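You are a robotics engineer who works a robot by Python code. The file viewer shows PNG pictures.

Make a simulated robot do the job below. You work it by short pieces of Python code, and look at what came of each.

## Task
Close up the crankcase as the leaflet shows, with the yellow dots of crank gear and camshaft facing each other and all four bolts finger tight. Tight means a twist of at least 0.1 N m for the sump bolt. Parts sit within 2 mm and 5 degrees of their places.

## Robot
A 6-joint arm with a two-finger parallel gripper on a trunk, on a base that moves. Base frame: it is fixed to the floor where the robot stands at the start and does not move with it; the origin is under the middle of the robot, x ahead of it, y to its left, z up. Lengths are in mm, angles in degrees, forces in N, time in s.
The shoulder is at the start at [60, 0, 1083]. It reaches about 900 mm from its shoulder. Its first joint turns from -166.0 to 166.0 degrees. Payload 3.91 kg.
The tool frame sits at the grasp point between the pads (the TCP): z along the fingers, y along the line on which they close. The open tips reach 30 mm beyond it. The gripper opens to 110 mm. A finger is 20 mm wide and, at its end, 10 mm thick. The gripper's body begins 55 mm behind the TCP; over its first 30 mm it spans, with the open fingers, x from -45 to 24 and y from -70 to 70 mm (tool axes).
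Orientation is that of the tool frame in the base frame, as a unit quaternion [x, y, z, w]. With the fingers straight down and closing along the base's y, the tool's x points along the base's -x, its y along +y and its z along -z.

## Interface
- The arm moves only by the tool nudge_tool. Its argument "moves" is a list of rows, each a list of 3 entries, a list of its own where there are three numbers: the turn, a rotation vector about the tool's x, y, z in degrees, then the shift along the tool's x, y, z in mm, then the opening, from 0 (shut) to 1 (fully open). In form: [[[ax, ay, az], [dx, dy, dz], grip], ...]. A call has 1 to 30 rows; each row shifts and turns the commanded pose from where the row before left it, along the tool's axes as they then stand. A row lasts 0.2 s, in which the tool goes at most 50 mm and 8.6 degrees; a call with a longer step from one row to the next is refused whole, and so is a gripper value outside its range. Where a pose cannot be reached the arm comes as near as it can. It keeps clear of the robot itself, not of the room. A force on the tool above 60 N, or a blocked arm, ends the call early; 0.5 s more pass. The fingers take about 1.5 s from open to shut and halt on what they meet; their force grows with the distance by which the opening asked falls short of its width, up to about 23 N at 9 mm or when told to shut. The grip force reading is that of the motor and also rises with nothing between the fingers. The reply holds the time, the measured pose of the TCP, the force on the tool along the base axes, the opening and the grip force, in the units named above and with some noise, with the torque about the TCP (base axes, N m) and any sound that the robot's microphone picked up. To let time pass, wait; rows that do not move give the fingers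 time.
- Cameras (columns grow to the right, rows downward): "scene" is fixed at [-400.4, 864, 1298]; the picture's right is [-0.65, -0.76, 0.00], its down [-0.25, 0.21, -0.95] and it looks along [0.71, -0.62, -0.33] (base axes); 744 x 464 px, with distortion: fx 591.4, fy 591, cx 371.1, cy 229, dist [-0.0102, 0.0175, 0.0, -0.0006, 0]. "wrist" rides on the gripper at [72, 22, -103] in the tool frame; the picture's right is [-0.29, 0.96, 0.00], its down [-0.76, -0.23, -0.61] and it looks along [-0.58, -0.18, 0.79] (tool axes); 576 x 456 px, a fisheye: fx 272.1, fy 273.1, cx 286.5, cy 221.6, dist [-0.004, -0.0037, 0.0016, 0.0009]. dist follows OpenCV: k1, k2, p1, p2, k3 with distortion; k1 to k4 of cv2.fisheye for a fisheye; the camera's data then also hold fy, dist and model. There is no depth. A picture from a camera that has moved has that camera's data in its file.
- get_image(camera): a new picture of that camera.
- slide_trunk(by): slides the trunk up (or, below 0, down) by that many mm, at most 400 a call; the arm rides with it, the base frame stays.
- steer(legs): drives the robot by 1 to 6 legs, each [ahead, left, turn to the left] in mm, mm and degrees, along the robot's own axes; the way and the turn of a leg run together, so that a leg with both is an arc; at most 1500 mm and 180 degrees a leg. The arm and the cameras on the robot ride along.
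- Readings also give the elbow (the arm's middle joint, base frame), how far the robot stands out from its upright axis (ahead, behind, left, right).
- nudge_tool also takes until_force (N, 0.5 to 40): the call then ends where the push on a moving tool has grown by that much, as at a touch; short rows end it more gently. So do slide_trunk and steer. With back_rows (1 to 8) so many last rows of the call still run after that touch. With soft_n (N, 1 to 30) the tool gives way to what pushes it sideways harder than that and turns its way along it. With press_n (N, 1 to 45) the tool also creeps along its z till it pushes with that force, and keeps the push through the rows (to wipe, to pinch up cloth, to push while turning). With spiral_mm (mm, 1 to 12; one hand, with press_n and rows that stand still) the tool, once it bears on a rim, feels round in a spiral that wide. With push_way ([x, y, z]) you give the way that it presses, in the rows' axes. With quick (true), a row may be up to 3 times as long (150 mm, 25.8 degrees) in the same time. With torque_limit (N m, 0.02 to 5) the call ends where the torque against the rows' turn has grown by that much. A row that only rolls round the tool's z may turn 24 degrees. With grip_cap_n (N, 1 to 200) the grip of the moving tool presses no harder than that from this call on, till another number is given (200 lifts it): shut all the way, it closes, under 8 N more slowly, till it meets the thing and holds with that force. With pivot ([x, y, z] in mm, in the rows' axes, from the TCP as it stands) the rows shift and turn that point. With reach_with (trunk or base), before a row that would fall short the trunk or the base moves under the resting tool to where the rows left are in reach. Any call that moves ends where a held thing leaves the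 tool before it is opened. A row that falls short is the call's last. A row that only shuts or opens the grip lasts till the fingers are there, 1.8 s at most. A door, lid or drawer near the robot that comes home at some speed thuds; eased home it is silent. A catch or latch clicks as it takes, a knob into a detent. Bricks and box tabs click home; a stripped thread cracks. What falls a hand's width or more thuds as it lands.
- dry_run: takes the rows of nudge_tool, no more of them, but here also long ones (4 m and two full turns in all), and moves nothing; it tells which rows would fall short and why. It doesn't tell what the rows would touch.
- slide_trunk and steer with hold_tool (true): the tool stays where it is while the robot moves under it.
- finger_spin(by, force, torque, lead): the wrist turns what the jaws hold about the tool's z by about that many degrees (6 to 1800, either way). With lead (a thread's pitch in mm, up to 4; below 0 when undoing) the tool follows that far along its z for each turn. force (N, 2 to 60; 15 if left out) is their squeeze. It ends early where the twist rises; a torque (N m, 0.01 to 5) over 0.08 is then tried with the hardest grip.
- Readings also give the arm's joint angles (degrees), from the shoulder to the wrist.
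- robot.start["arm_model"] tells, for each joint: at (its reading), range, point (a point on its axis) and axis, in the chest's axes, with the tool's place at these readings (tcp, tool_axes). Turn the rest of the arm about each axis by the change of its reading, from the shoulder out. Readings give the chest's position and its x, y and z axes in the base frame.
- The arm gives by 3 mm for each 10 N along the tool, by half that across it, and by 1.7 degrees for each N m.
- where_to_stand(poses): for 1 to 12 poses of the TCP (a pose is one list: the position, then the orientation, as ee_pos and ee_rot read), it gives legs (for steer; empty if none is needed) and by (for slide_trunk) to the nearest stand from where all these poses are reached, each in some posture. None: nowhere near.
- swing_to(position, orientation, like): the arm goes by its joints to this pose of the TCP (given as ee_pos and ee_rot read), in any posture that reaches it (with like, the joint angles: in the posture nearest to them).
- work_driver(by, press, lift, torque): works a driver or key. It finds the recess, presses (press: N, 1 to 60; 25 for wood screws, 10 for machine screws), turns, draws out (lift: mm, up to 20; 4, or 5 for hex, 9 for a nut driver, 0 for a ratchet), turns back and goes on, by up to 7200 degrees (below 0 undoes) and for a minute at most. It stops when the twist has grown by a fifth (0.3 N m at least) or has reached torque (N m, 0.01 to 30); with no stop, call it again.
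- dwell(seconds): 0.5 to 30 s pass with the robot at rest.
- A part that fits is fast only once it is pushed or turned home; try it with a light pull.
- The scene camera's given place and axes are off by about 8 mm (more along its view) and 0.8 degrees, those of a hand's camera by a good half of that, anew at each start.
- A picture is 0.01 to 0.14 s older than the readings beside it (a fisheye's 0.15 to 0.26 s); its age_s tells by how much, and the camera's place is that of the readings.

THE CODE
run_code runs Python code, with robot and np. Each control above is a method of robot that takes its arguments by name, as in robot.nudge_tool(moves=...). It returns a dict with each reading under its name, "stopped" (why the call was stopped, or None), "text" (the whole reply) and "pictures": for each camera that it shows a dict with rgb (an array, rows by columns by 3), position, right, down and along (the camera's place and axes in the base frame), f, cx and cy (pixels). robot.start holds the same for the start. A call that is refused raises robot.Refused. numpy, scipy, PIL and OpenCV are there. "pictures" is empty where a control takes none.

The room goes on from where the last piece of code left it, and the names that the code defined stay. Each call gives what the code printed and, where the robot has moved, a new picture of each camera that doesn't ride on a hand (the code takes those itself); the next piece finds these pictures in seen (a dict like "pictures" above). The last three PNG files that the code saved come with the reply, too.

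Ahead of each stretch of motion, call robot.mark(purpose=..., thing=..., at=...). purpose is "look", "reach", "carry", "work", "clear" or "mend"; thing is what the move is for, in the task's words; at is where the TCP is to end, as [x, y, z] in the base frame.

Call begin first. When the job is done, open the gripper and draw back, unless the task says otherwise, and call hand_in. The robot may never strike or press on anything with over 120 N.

Request:
begin()

```text
The code runs in /workdir/runs/start0.
t: 0.0
ee_pos: [273.2, -347.4, 1166.2]
ee_rot: [0.0, 1.0, 0.0, 0.0]
wrist_force: [-0.2, 0.3, -0.1]
torque: [-0.01, 0.01, 0.03]
gripper_width: 109.9
finger_force: 0.1
joint angles: [58.3, 16.8, 0.0, 79.9, 0.0, 83.3, -58.3]
elbow: [98.6, -65.3, 1440.7]
trunk travel left (down, up): [-523.0, 67.0]
robot x, y, heading: [-1.4, -2.9, -0.1]
stands out: [327.0, 296.0, 296.0, 416.0]
chest position: [-0.1, -0.6, 1083.4]
chest axes: [[1.0, 0.0, -0.0001], [0.0, 1.0, 0.0002], [0.0001, -0.0002, 1.0]]
at 0 s; pictures: scene
```

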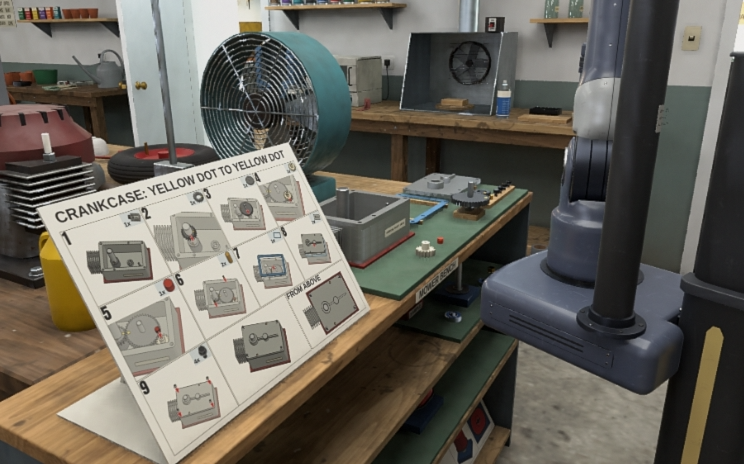

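```python
from PIL import Image
import cv2
print(robot.start.keys())
print(robot.start['arm_model'])
s=robot.get_image(camera='scene'); w=robot.get_image(camera='wrist')
print(s['text']); print(w['text'])
ps=s['pictures']['scene']; pw=w['pictures']['wrist']
print({k:v for k,v in ps.items() if k!='rgb'});print({k:v for k,v in pw.items() if k!='rgb'})
Image.fromarray(ps['rgb']).crop((20,130,390,464)).resize((1480,1336),Image.LANCZOS).save('a.png')
Image.fromarray(ps['rgb']).crop((300,150,550,310)).resize((1500,960),Image.LANCZOS).save('b.png')
Image.fromarray(pw['rgb']).resize((1152,912),Image.LANCZOS).save('c.png')
```

```text
dict_keys(['stopped', 'text', 't', 'ee_pos', 'ee_rot', 'wrist_force', 'torque', 'gripper_width', 'finger_force', 'joint angles', 'elbow', 'trunk travel left (down, up)', 'robot x, y, heading', 'stands out', 'chest position', 'chest axes', 'pictures', 'arm_model'])
{'at': [58.31, 16.75, 0.0, 79.91, 0.0, 83.34, -58.32], 'range': [[-164.0, 164.0], [-84.0, 118.0], [0.0, 0.0], [2.0, 152.0], [-164.0, 164.0], [-115.0, 115.0], [-172.0, 172.0]], 'point': [[59.9, 0.2, -165.5], [59.9, 0.2, 0.2], [76.4, -26.5, 104.7], [99.8, -64.5, 357.4], [154.1, -152.4, 315.1], [273.3, -345.6, 288.7], [273.3, -345.6, 218.7]], 'axis': [[0.0001, -0.0002, -1.0], [0.8509, 0.5253, 0.0], [0.0, 0.0, 0.0], [0.8509, 0.5253, 0.0], [0.5218, -0.8452, -0.1158], [0.8509, 0.5253, -0.0001], [0.0001, -0.0002, -1.0]], 'slides': [False, False, False, False, False, False, False], 'tcp': [273.3, -345.6, 83.7], 'tool_axes': [[-1.0, -0.0001, -0.0001], [-0.0001, 1.0, -0.0002], [0.0001, -0.0002, -1.0]]}
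taken
taken
{'position': array([-400.4,  864. , 1298. ]), 'right': array([-0.654 , -0.7565,  0.    ]), 'down': array([-0.247 ,  0.2135, -0.9452]), 'along': array([ 0.715 , -0.6182, -0.3265]), 'f': 591.4, 'cx': 371.1, 'cy': 229.0, 'fy': 591.0, 'dist': array([-0.0102,  0.0175,  0.    , -0.0006,  0.    ]), 'model': 'radial', 'age_s': 0.026}
{'position': array([ 201.1, -324.7, 1269.4]), 'right': array([2.898e-01, 9.571e-01, 9.000e-04]), 'down': array([ 0.7597, -0.2306,  0.608 ]), 'along': array([ 0.5822, -0.1755, -0.7939]), 'f': 272.1, 'cx': 286.5, 'cy': 221.6, 'fy': 273.1, 'dist': array([-0.004 , -0.0037,  0.0016,  0.0009]), 'model': 'fisheye', 'age_s': 0.194}
at 0 s; pictures: a.png, b.png, c.png
```

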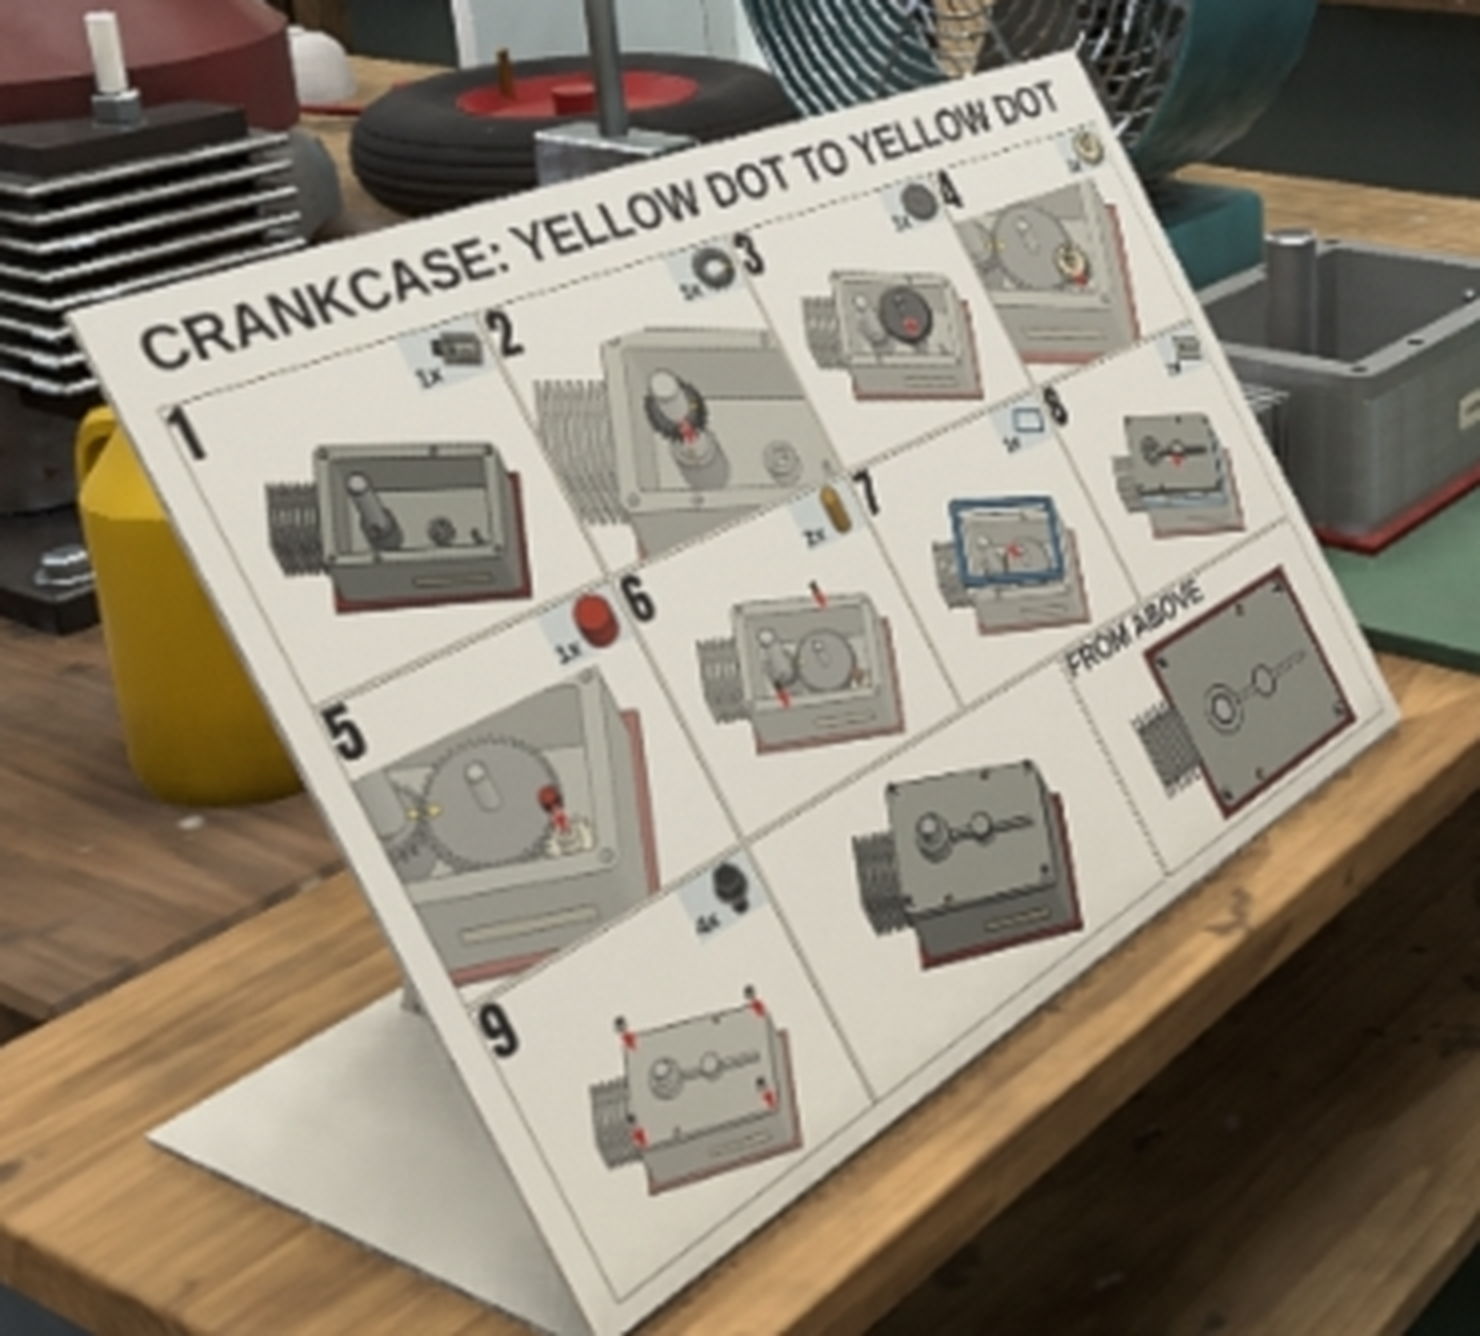

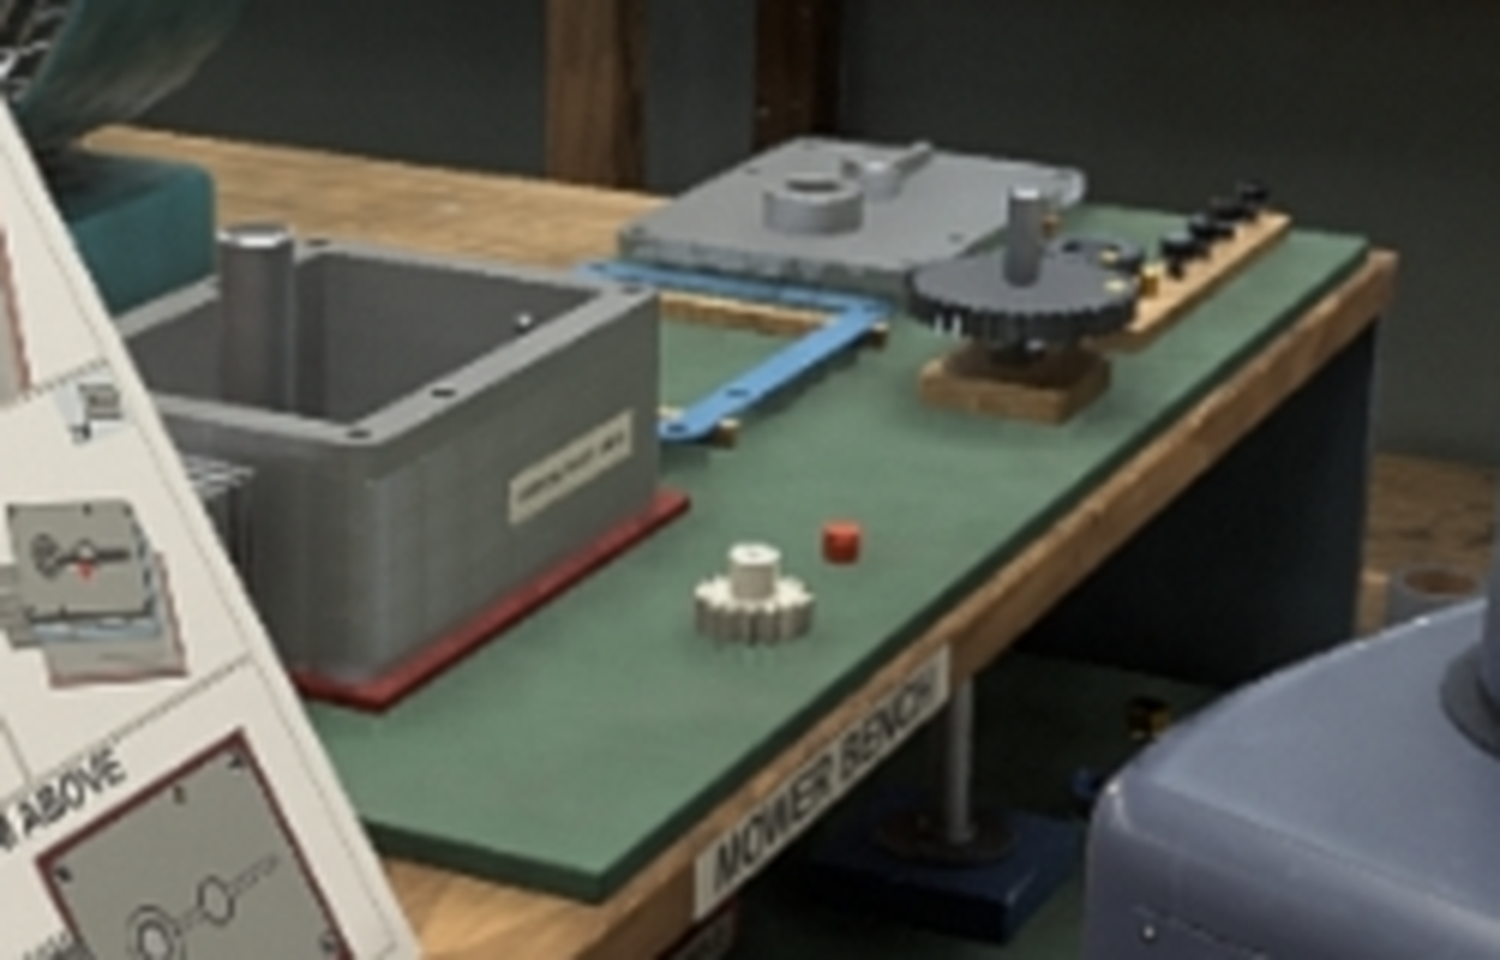

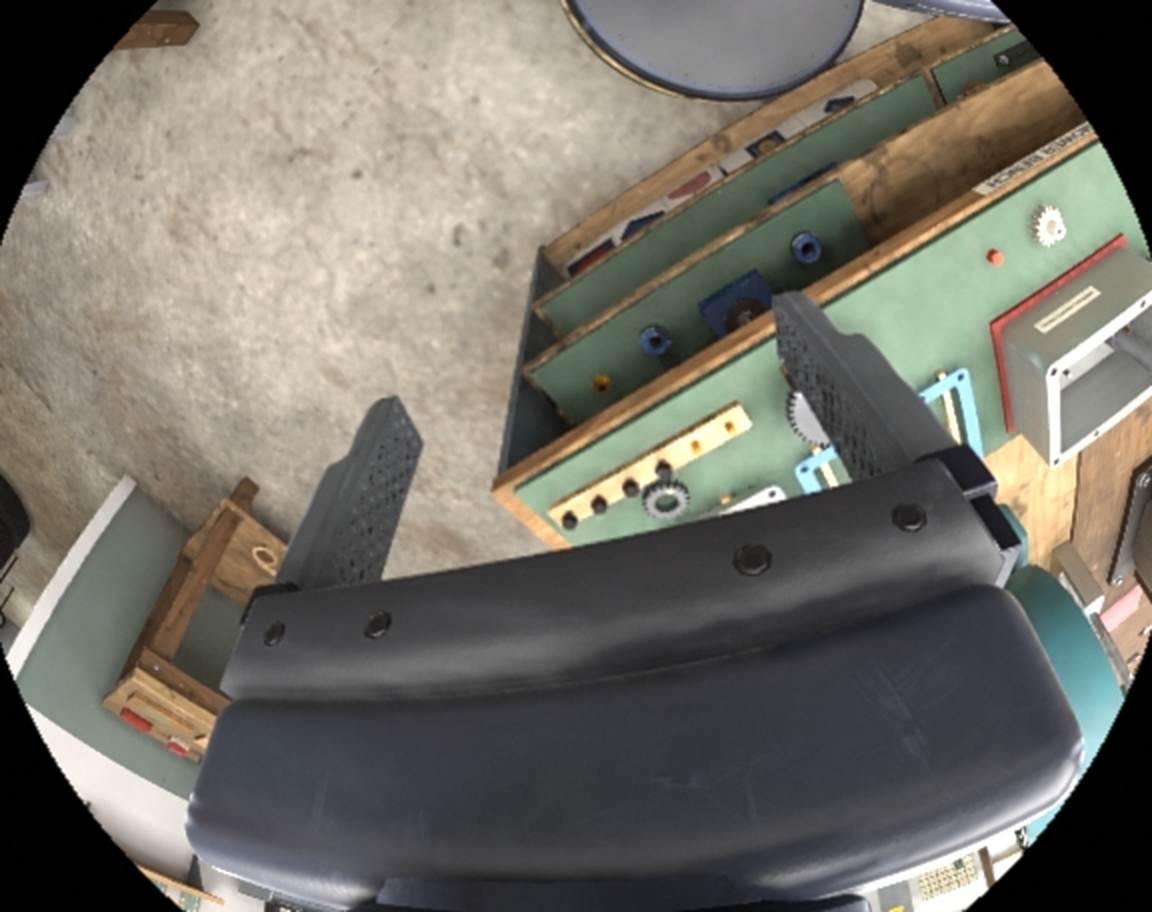

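```python
from scipy.spatial.transform import Rotation as Rot
def grab(cam,n=1):
    ims=[]
    for i in range(n):
        r=robot.get_image(camera=cam); p=r['pictures'][cam]; ims.append(p['rgb'].astype(np.float32))
    p=dict(p); p['rgb']=np.clip(np.mean(ims,0)+.5,0,255).astype(np.uint8); p['fl']=np.mean(ims,0)
    return p
def KD(p):
    return np.array([[p['f'],0,p['cx']],[0,p['fy'],p['cy']],[0,0,1.]]),np.array(p['dist'],float)
def camR(p):
    R=np.array([p['right'],p['down'],p['along']],float).T
    u,s,vt=np.linalg.svd(R); return u@vt
def ray(p,uv):
    K,D=KD(p); uv=np.array(uv,float).reshape(-1,1,2)
    if p['model']=='fisheye':
        x=(uv[:,0,0]-p['cx'])/p['f']; y=(uv[:,0,1]-p['cy'])/p['fy']
        td=np.hypot(x,y); t=td.copy()
        for i in range(20): t=td/(1+D[0]*t**2+D[1]*t**4+D[2]*t**6+D[3]*t**8)
        d=np.c_[np.sin(t)*x/np.maximum(td,1e-9),np.sin(t)*y/np.maximum(td,1e-9),np.cos(t)]
    else:
        n=cv2.undistortPoints(uv,K,D).reshape(-1,2); d=np.c_[n,np.ones(len(n))]
    d=d@camR(p).T
    return d/np.linalg.norm(d,axis=1,keepdims=True)
def proj(p,P):
    P=np.array(P,float).reshape(-1,3); c=(P-p['position'])@camR(p); K,D=KD(p)
    if p['model']=='fisheye':
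        r=np.hypot(c[:,0],c[:,1]); t=np.arctan2(r,c[:,2]); td=t*(1+D[0]*t**2+D[1]*t**4+D[2]*t**6+D[3]*t**8)
        return np.c_[p['cx']+p['f']*td*c[:,0]/np.maximum(r,1e-9),p['cy']+p['fy']*td*c[:,1]/np.maximum(r,1e-9)]
    return cv2.projectPoints(c,np.zeros(3),np.zeros(3),K,D)[0].reshape(-1,2)
def onz(p,uv,z):
    d=ray(p,uv); o=np.array(p['position']); t=(z-o[2])/d[:,2]; return np.squeeze(o+d*t[:,None])
def tri(obs):
    A=np.zeros((3,3));b=np.zeros(3);L=[]
    for p,uv in obs:
        d=ray(p,uv)[0];o=np.array(p['position']);M=np.eye(3)-np.outer(d,d);A+=M;b+=M@o;L.append((M,o))
    X=np.linalg.solve(A,b); return X,[round(float(np.linalg.norm(M@(X-o))),2) for M,o in L]
def crop(p,box,k,name,grid=True):
    x0,y0,x1,y1=box
    im=cv2.resize(p['rgb'][y0:y1,x0:x1],None,fx=k,fy=k,interpolation=cv2.INTER_CUBIC).copy()
    if grid:
        st=10 if k>=6 else 20 if k>=3 else 50
        for x in range((x0//st+1)*st,x1,st):
            X=int((x-x0+.5)*k); cv2.line(im,(X,0),(X,8),(255,255,0),1); cv2.putText(im,str(x),(X-12,20),0,.4,(255,255,0),1)
        for y in range((y0//st+1)*st,y1,st):
            Y=int((y-y0+.5)*k); cv2.line(im,(0,Y),(8,Y),(255,255,0),1); cv2.putText(im,str(y),(10,Y+4),0,.4,(255,255,0),1)
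    Image.fromarray(im).save(name)
np.set_printoptions(precision=2,suppress=True,linewidth=150)
S0=grab('scene',10); W0=grab('wrist',6)
# rectify leaflet
src=np.float32([[20+68/4,130+315/4],[20+1076/4,130+50/4],[20+1402/4,130+720/4],[20+598/4,130+1350/4]])-.5
H=cv2.getPerspectiveTransform(src,np.float32([[0,0],[1600,0],[1600,1300],[0,1300]]))
im=cv2.warpPerspective(S0['fl'],H,(1600,1300),flags=cv2.INTER_LANCZOS4)
im=im+0.8*(im-cv2.GaussianBlur(im,(0,0),6))
Image.fromarray(np.clip(im,0,255).astype(np.uint8)).save('a.png')
crop(W0,(240,150,440,290),7,'b.png'); crop(W0,(440,60,576,250),7,'c.png')
print(robot.get_image(camera='scene').get('t'))
for nm,a,b in [('red',(440,238.5),(497.5,128.5)),('gov',(425.5,242),(527,114)),('matcorner',(527.5,189.5),(257.5,245)),('casecorner',(404.5,198),(528,185.5))]:
    print(nm,tri([(S0,a),(W0,b)]))
```

```text
None
red (array([385.81,   2.62, 883.22]), [8.29, 8.29])
gov (array([361.2 ,  69.58, 897.24]), [6.39, 6.39])
matcorner (array([ 515.13, -484.63,  875.91]), [10.93, 10.93])
casecorner (array([464.98,  28.98, 959.74]), [8.39, 8.39])
at 0 s; pictures: a.png, b.png, c.png
```

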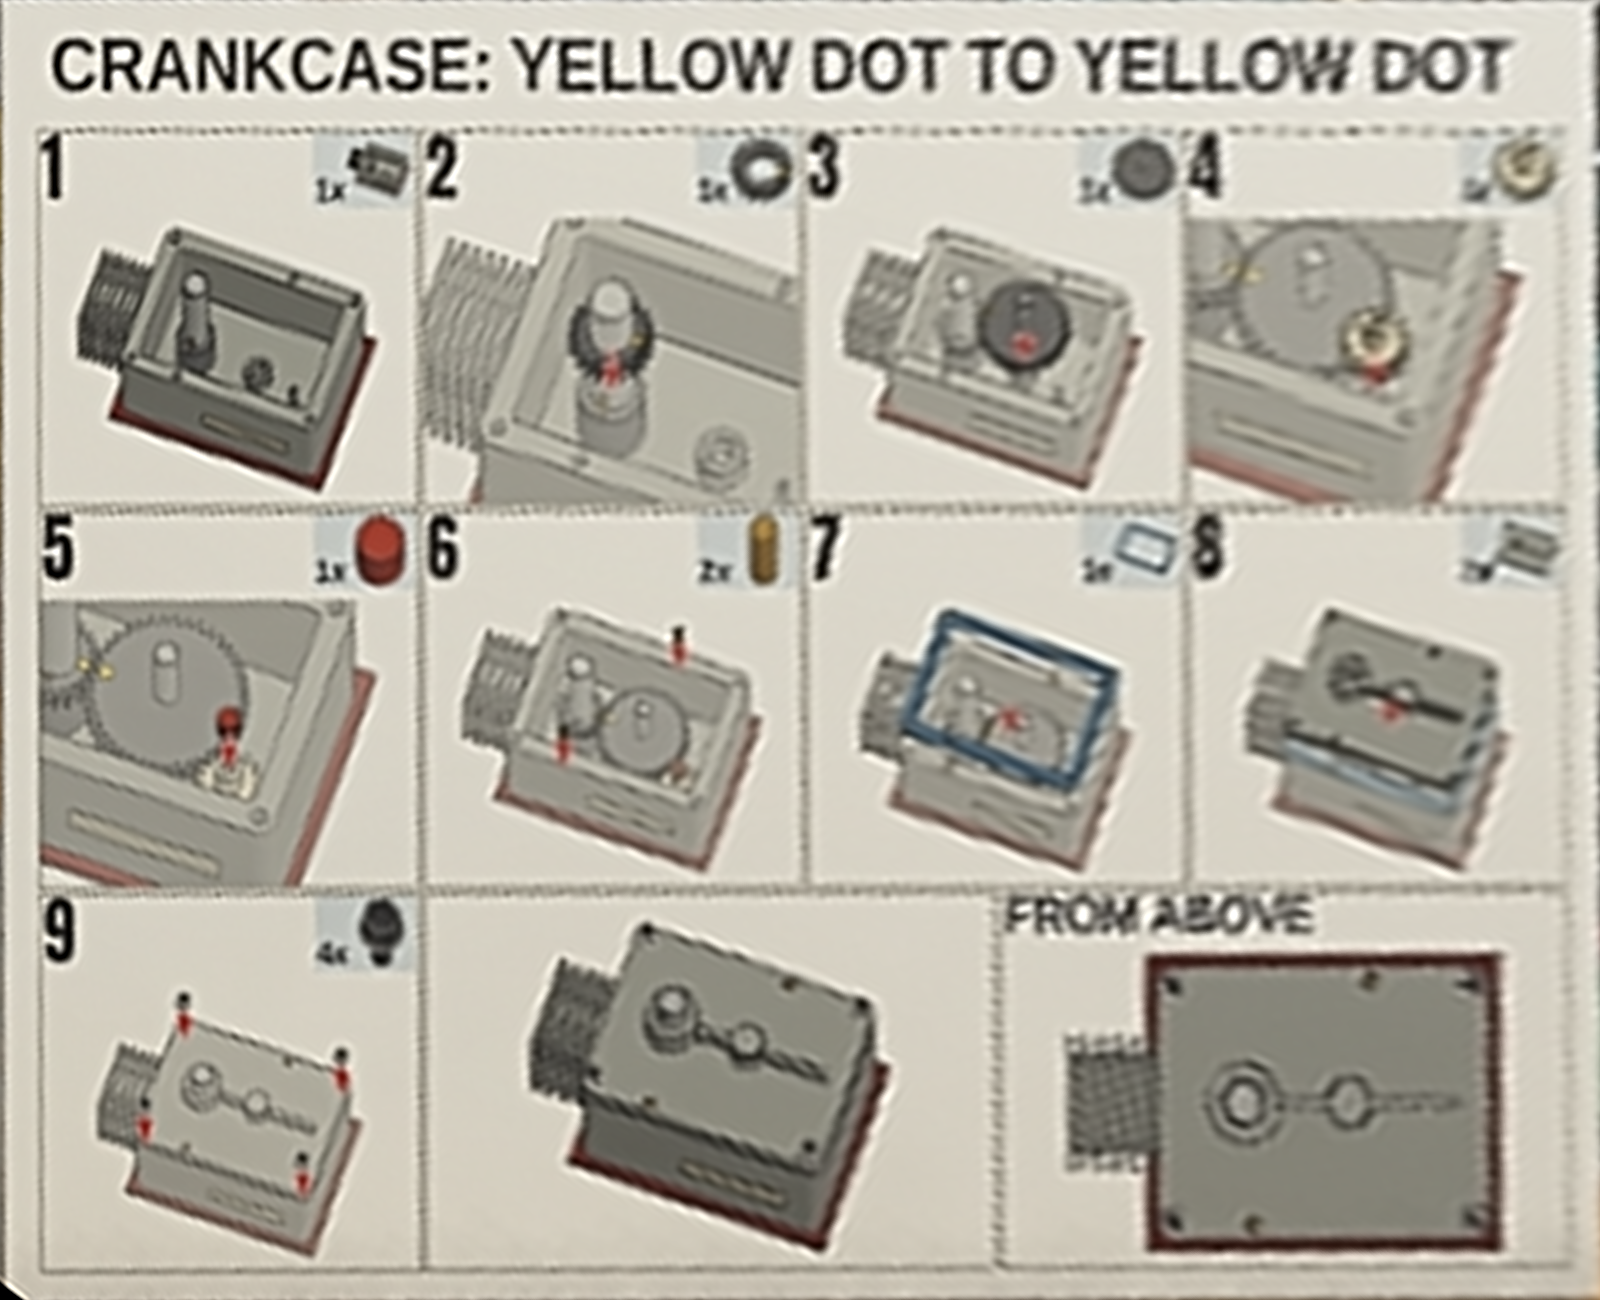

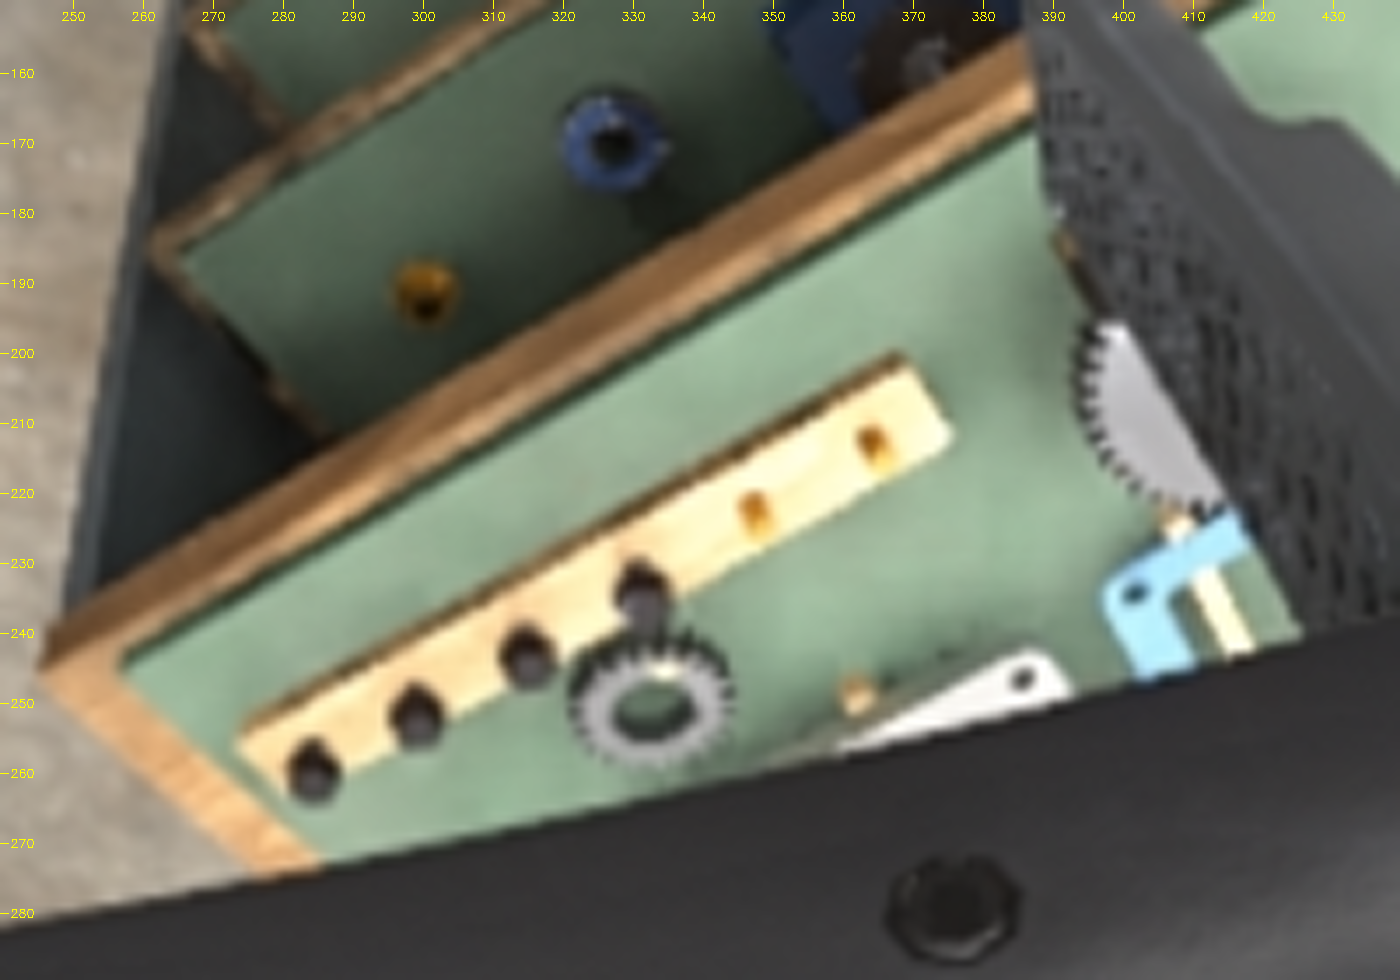

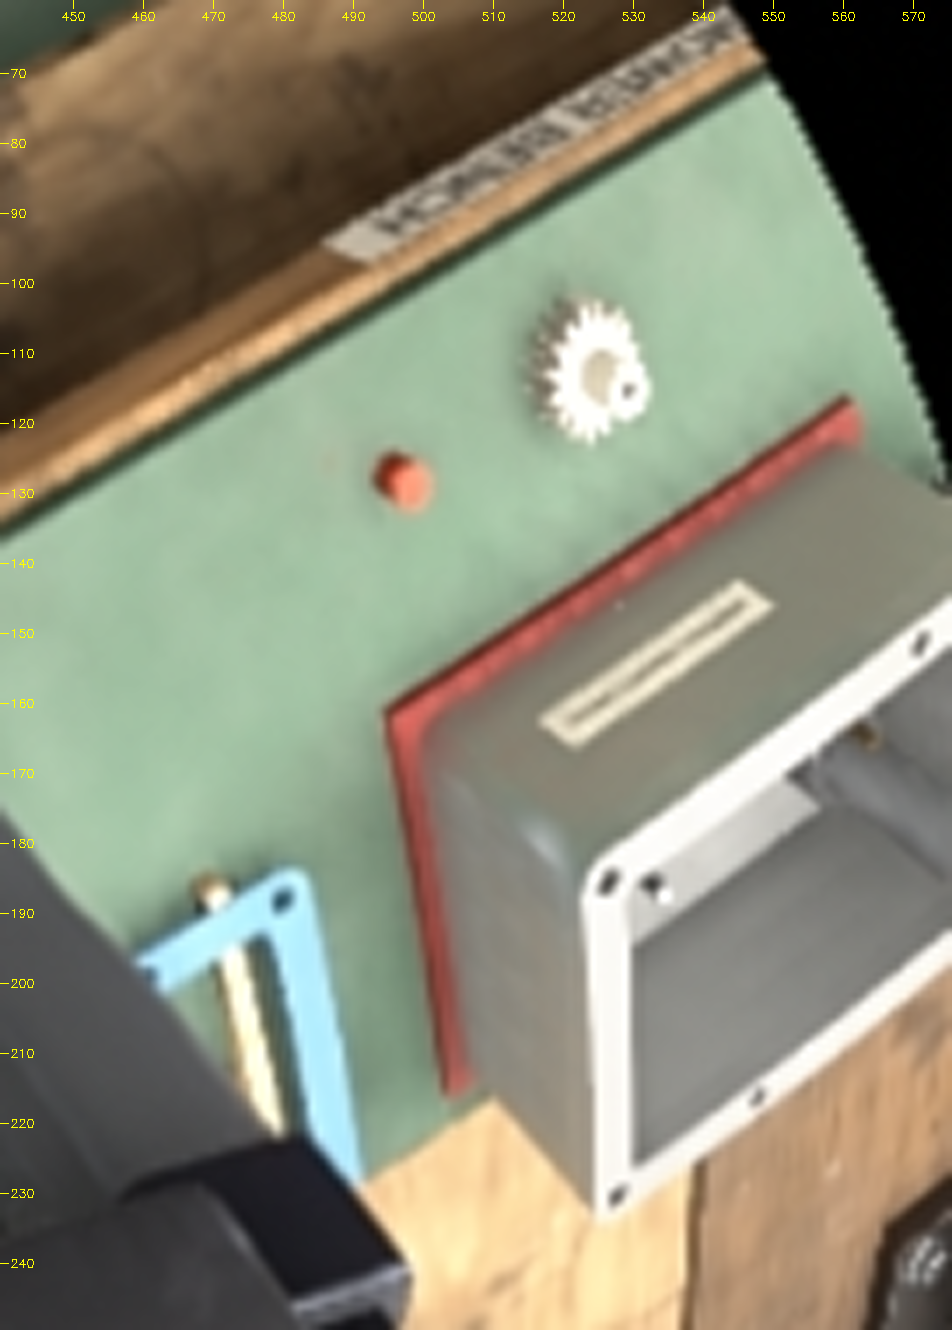

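```python
def ortho(p,c,half,z,k,name=None,grid=True,ang=0,src='rgb'):
    # view from above: up = +x, right = -y
    hx,hy=(half,half) if np.isscalar(half) else half
    nx,ny=int(2*hx*k),int(2*hy*k)
    xs=c[0]+hx-(np.arange(nx)+.5)/k; ys=c[1]+hy-(np.arange(ny)+.5)/k
    X,Y=np.meshgrid(xs,ys,indexing='ij')
    uv=proj(p,np.c_[X.ravel(),Y.ravel(),np.full(X.size,z)]).reshape(nx,ny,2).astype(np.float32)
    im=cv2.remap(p[src],uv[...,0],uv[...,1],cv2.INTER_CUBIC)
    if grid:
        st=50 if k<3 else 20 if k<6 else 10 if k<14 else 5
        for x in np.arange(np.ceil((c[0]-hx)/st)*st,c[0]+hx,st):
            r=int((c[0]+hx-x)*k); cv2.putText(im,str(int(x)),(2,r+4),0,.45,(255,0,255),1)
            for y in np.arange(np.ceil((c[1]-hy)/st)*st,c[1]+hy,st):
                cc=int((c[1]+hy-y)*k); cv2.drawMarker(im,(cc,r),(255,0,255),0,5,1)
        for y in np.arange(np.ceil((c[1]-hy)/st)*st,c[1]+hy,st):
            cc=int((c[1]+hy-y)*k); cv2.putText(im,str(int(y)),(cc-14,12),0,.45,(255,0,255),1)
    if name: Image.fromarray(im).save(name)
    return im
ortho(W0,(480,-100),(260,450),880,1.7,'a.png'); ortho(S0,(500,50),(400,700),880,1.1,'b.png')
for nm,uv in [('leaf TR',(289,142.5)),('leaf BR',(370.5,310)),('leaf TL',(37,209))]:
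    print(nm,onz(S0,uv,870),onz(S0,uv,1100))
Image.fromarray(S0['rgb']).resize((1488,928),Image.LANCZOS).save('c.png')
```

```text
leaf TR [1515.19 -374.6   870.  ] [ 485.78  291.   1100.  ]
leaf BR [239.47 312.04 870.  ] [-104.39  608.65 1100.  ]
leaf TL [1188.15  576.44  870.  ] [ 334.49  730.97 1100.  ]
at 0 s; pictures: a.png, b.png, c.png
```

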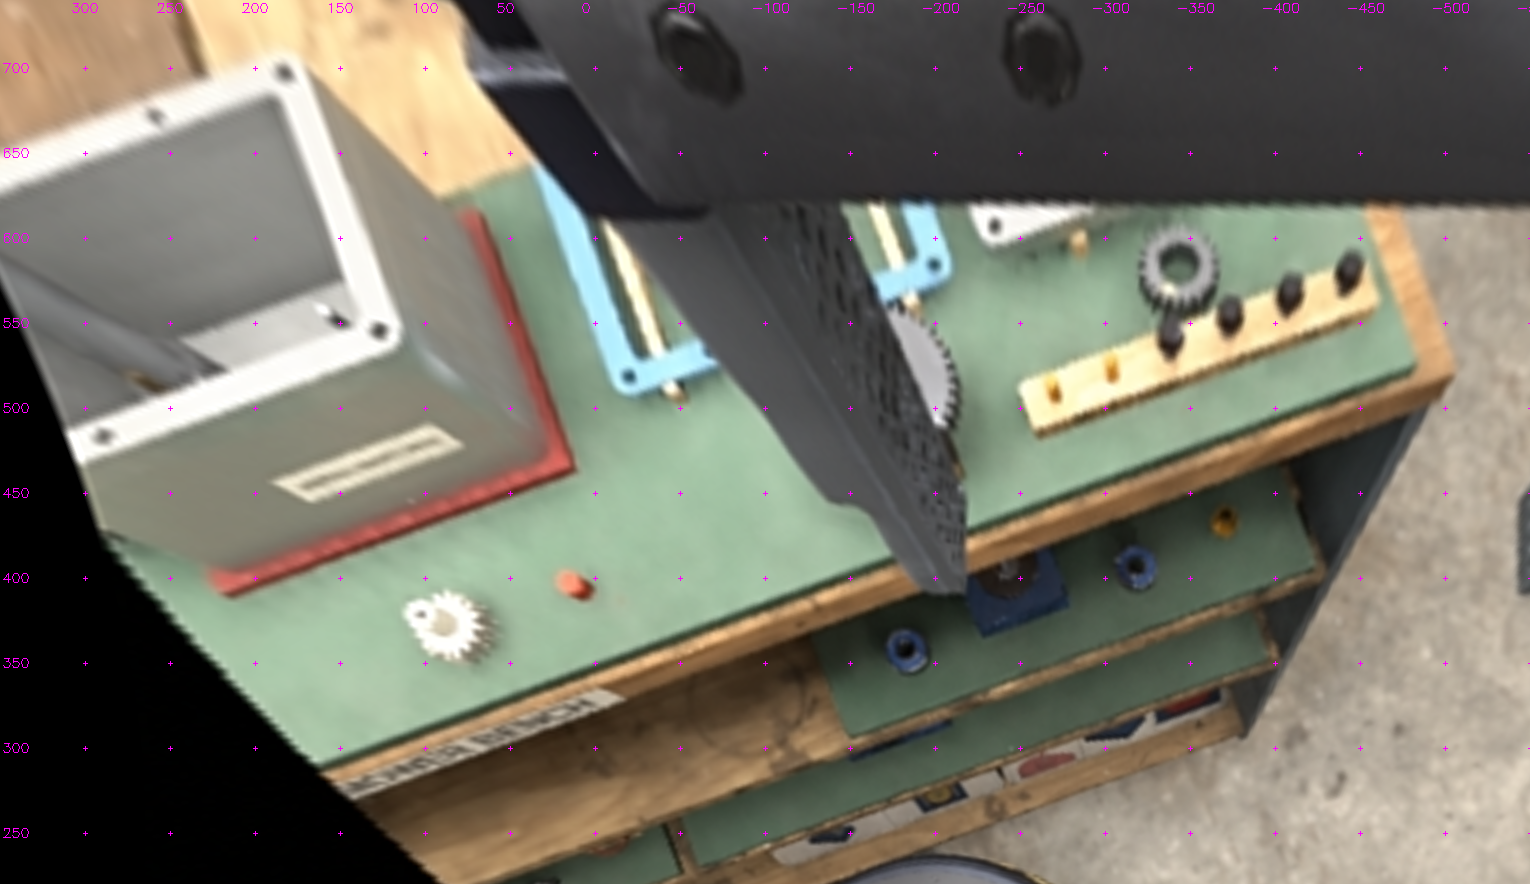

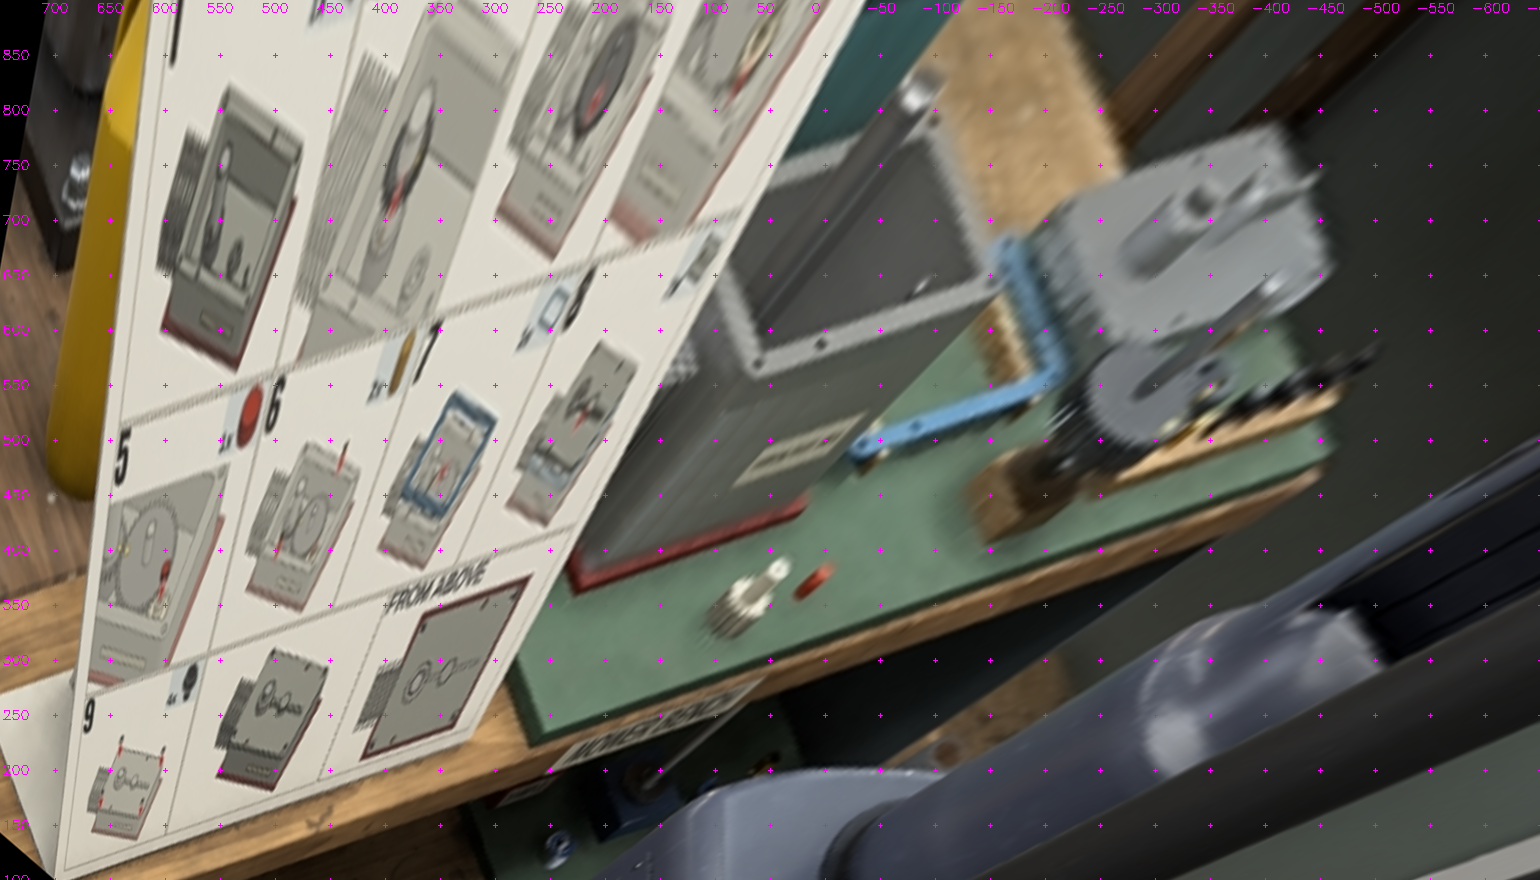

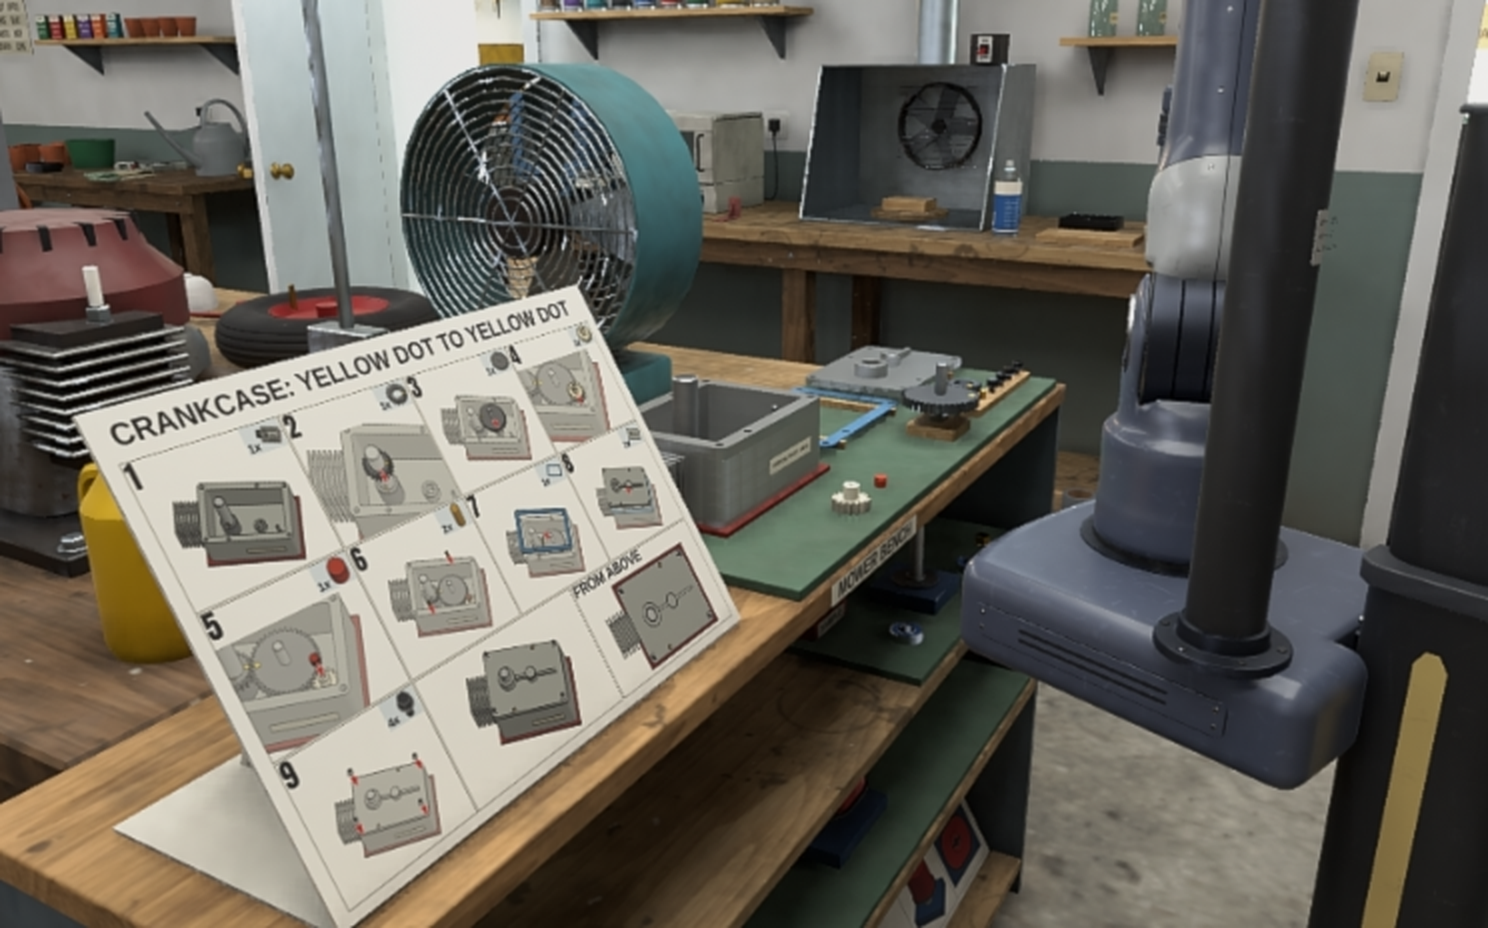

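```python
def Rz(psi): return (Rot.from_euler('z',psi,degrees=True)*Rot.from_quat([0,1,0,0]))
for i in range(4):
    r=robot.get_image(camera='wrist'); p=r['pictures']['wrist']; print(p['position'],p['right']*100,p['along']*100,p['age_s'])
print(r.keys())
def pose(x,y,z,psi): return [x,y,z]+list(Rz(psi).as_quat())
P=[pose(578,-342,910,-20),pose(572,-442,925,20),pose(665,-285,935,110),pose(665,-285,1060,110),pose(490,185,1060,110),pose(365,80,915,20)]
for q in P: print(q[:3],robot.where_to_stand(poses=[q])['text'])
print(robot.where_to_stand(poses=P)['text'])
crop(W0,(440,220,576,456),5,'a.png'); crop(S0,(190,20,440,280),5,'b.png')
```

```text
[ 201.1 -324.7 1269.4] [28.98 95.71  0.09] [ 58.22 -17.55 -79.39] 0.194
[ 201.1 -324.7 1269.4] [28.98 95.71  0.09] [ 58.22 -17.55 -79.39] 0.194
[ 201.1 -324.7 1269.4] [28.98 95.71  0.09] [ 58.22 -17.55 -79.39] 0.194
[ 201.1 -324.7 1269.4] [28.98 95.71  0.09] [ 58.22 -17.55 -79.39] 0.194
dict_keys(['stopped', 'text', 'taken', 'pictures'])
[578, -342, 910] legs: [[0.0, -150.0, 0.0]]
by: 0.0
[572, -442, 925] legs: [[0.0, -225.0, 0.0]]
by: 0.0
[665, -285, 935] legs: [[75.0, -225.0, 0.0]]
by: 0.0
[665, -285, 1060] legs: [[75.0, -225.0, 0.0]]
by: 0.0
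[490, 185, 1060] legs: []
by: 0.0
[365, 80, 915] legs: []
by: 0.0
legs: [[75.0, -225.0, 0.0]]
by: 0.0
at 0 s; pictures: scene, a.png, b.png
```

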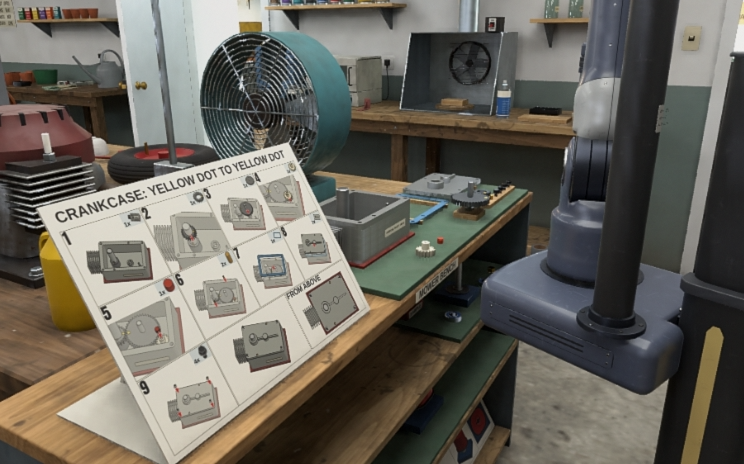

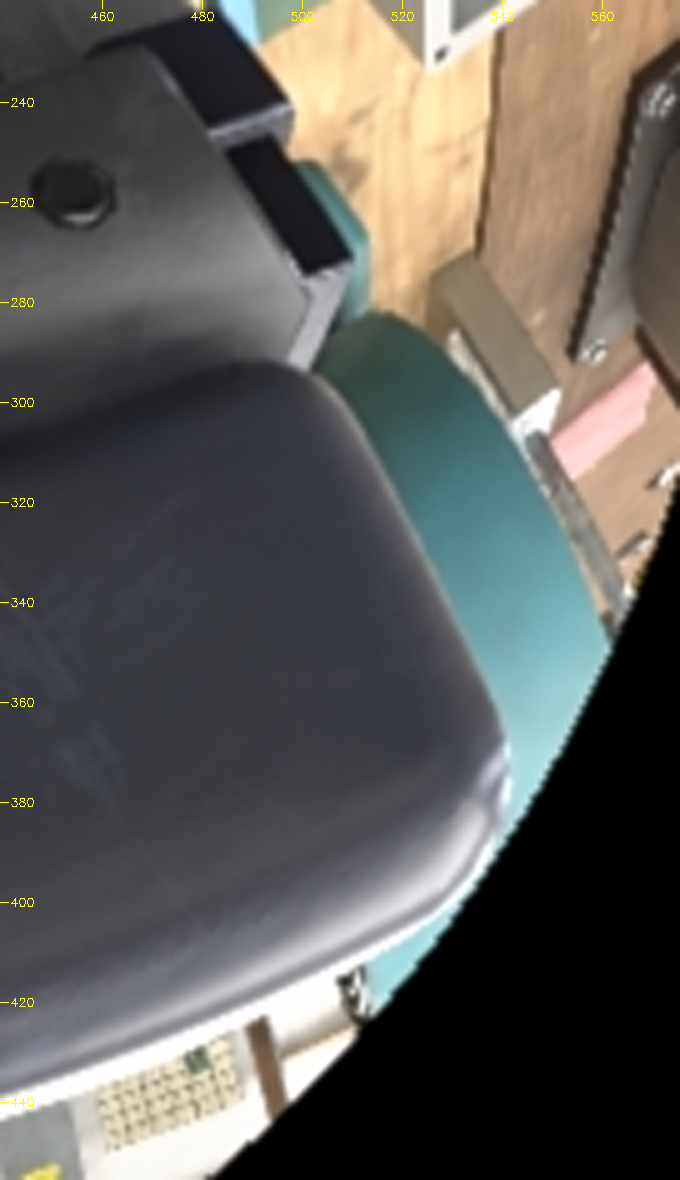

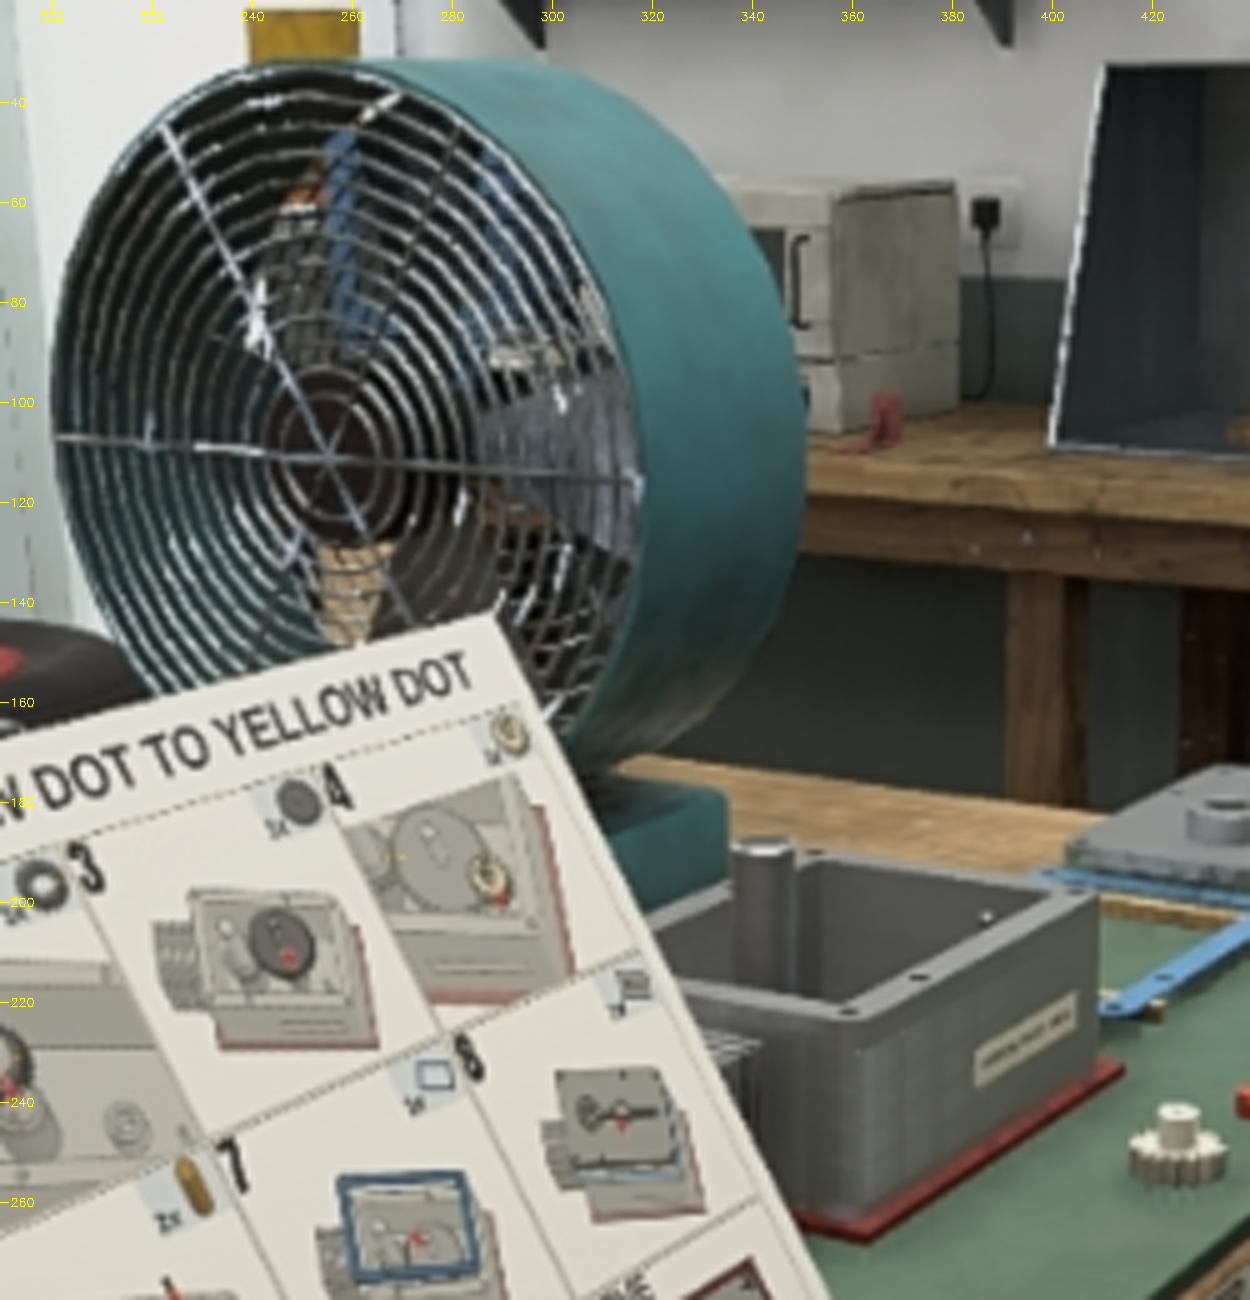

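```python
last=robot.start
def cur(): return np.array(last['ee_pos'],float),Rot.from_quat(last['ee_rot'])
def yaw_of(R):
    y=R.apply([0,1,0]); return np.degrees(np.arctan2(-y[0],y[1]))
def rows_from(poses,p0,R0):
    rows=[]
    for p,R,g in poses:
        rows.append([[float(a) for a in (R0.inv()*R).as_rotvec(degrees=True)],[float(a) for a in R0.inv().apply(np.array(p)-p0)],float(np.clip(g/110,0,1))])
        p0,R0=np.array(p,float),R
    return rows
p0,R0=cur()
for z in (920,1060):
  for rad in (580,610,640,670):
    p=[60+rad*np.cos(-.5),rad*np.sin(-.5),z]
    print(z,rad,robot.dry_run(moves=rows_from([(p,Rz(0),110)],p0,R0))['text'][:200])
print(tri([(S0,(334,180)),(W0,(502,253))]))
print(tri([(S0,(317,117)),(W0,(562,350))]))
print(tri([(S0,(387,203)),(W0,(534.5,187.3))]),tri([(S0,(352,189.5)),(W0,(527.6,230.5))]),tri([(S0,(404.5,197.8)),(W0,(526.4,185.4))]),tri([(S0,(373.5,215)),(W0,(571,151.5))]))
```

```text
920 580 every row is in reach
920 610 every row is in reach
920 640 every row is in reach
920 670 every row is in reach
1060 580 every row is in reach
1060 610 every row is in reach
1060 640 every row is in reach
1060 670 every row is in reach
(array([675.83,  43.2 , 944.55]), [9.46, 9.46])
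(array([ 699.73,   79.21, 1149.1 ]), [47.6, 47.6])
(array([482.55,  62.05, 950.72]), [7.71, 7.71]) (array([586.21,  70.65, 959.3 ]), [6.32, 6.32]) (array([466.22,  26.92, 958.53]), [7.26, 7.26]) (array([418.47, 154.97, 958.37]), [6.88, 6.88])
at 0 s; pictures: scene
```

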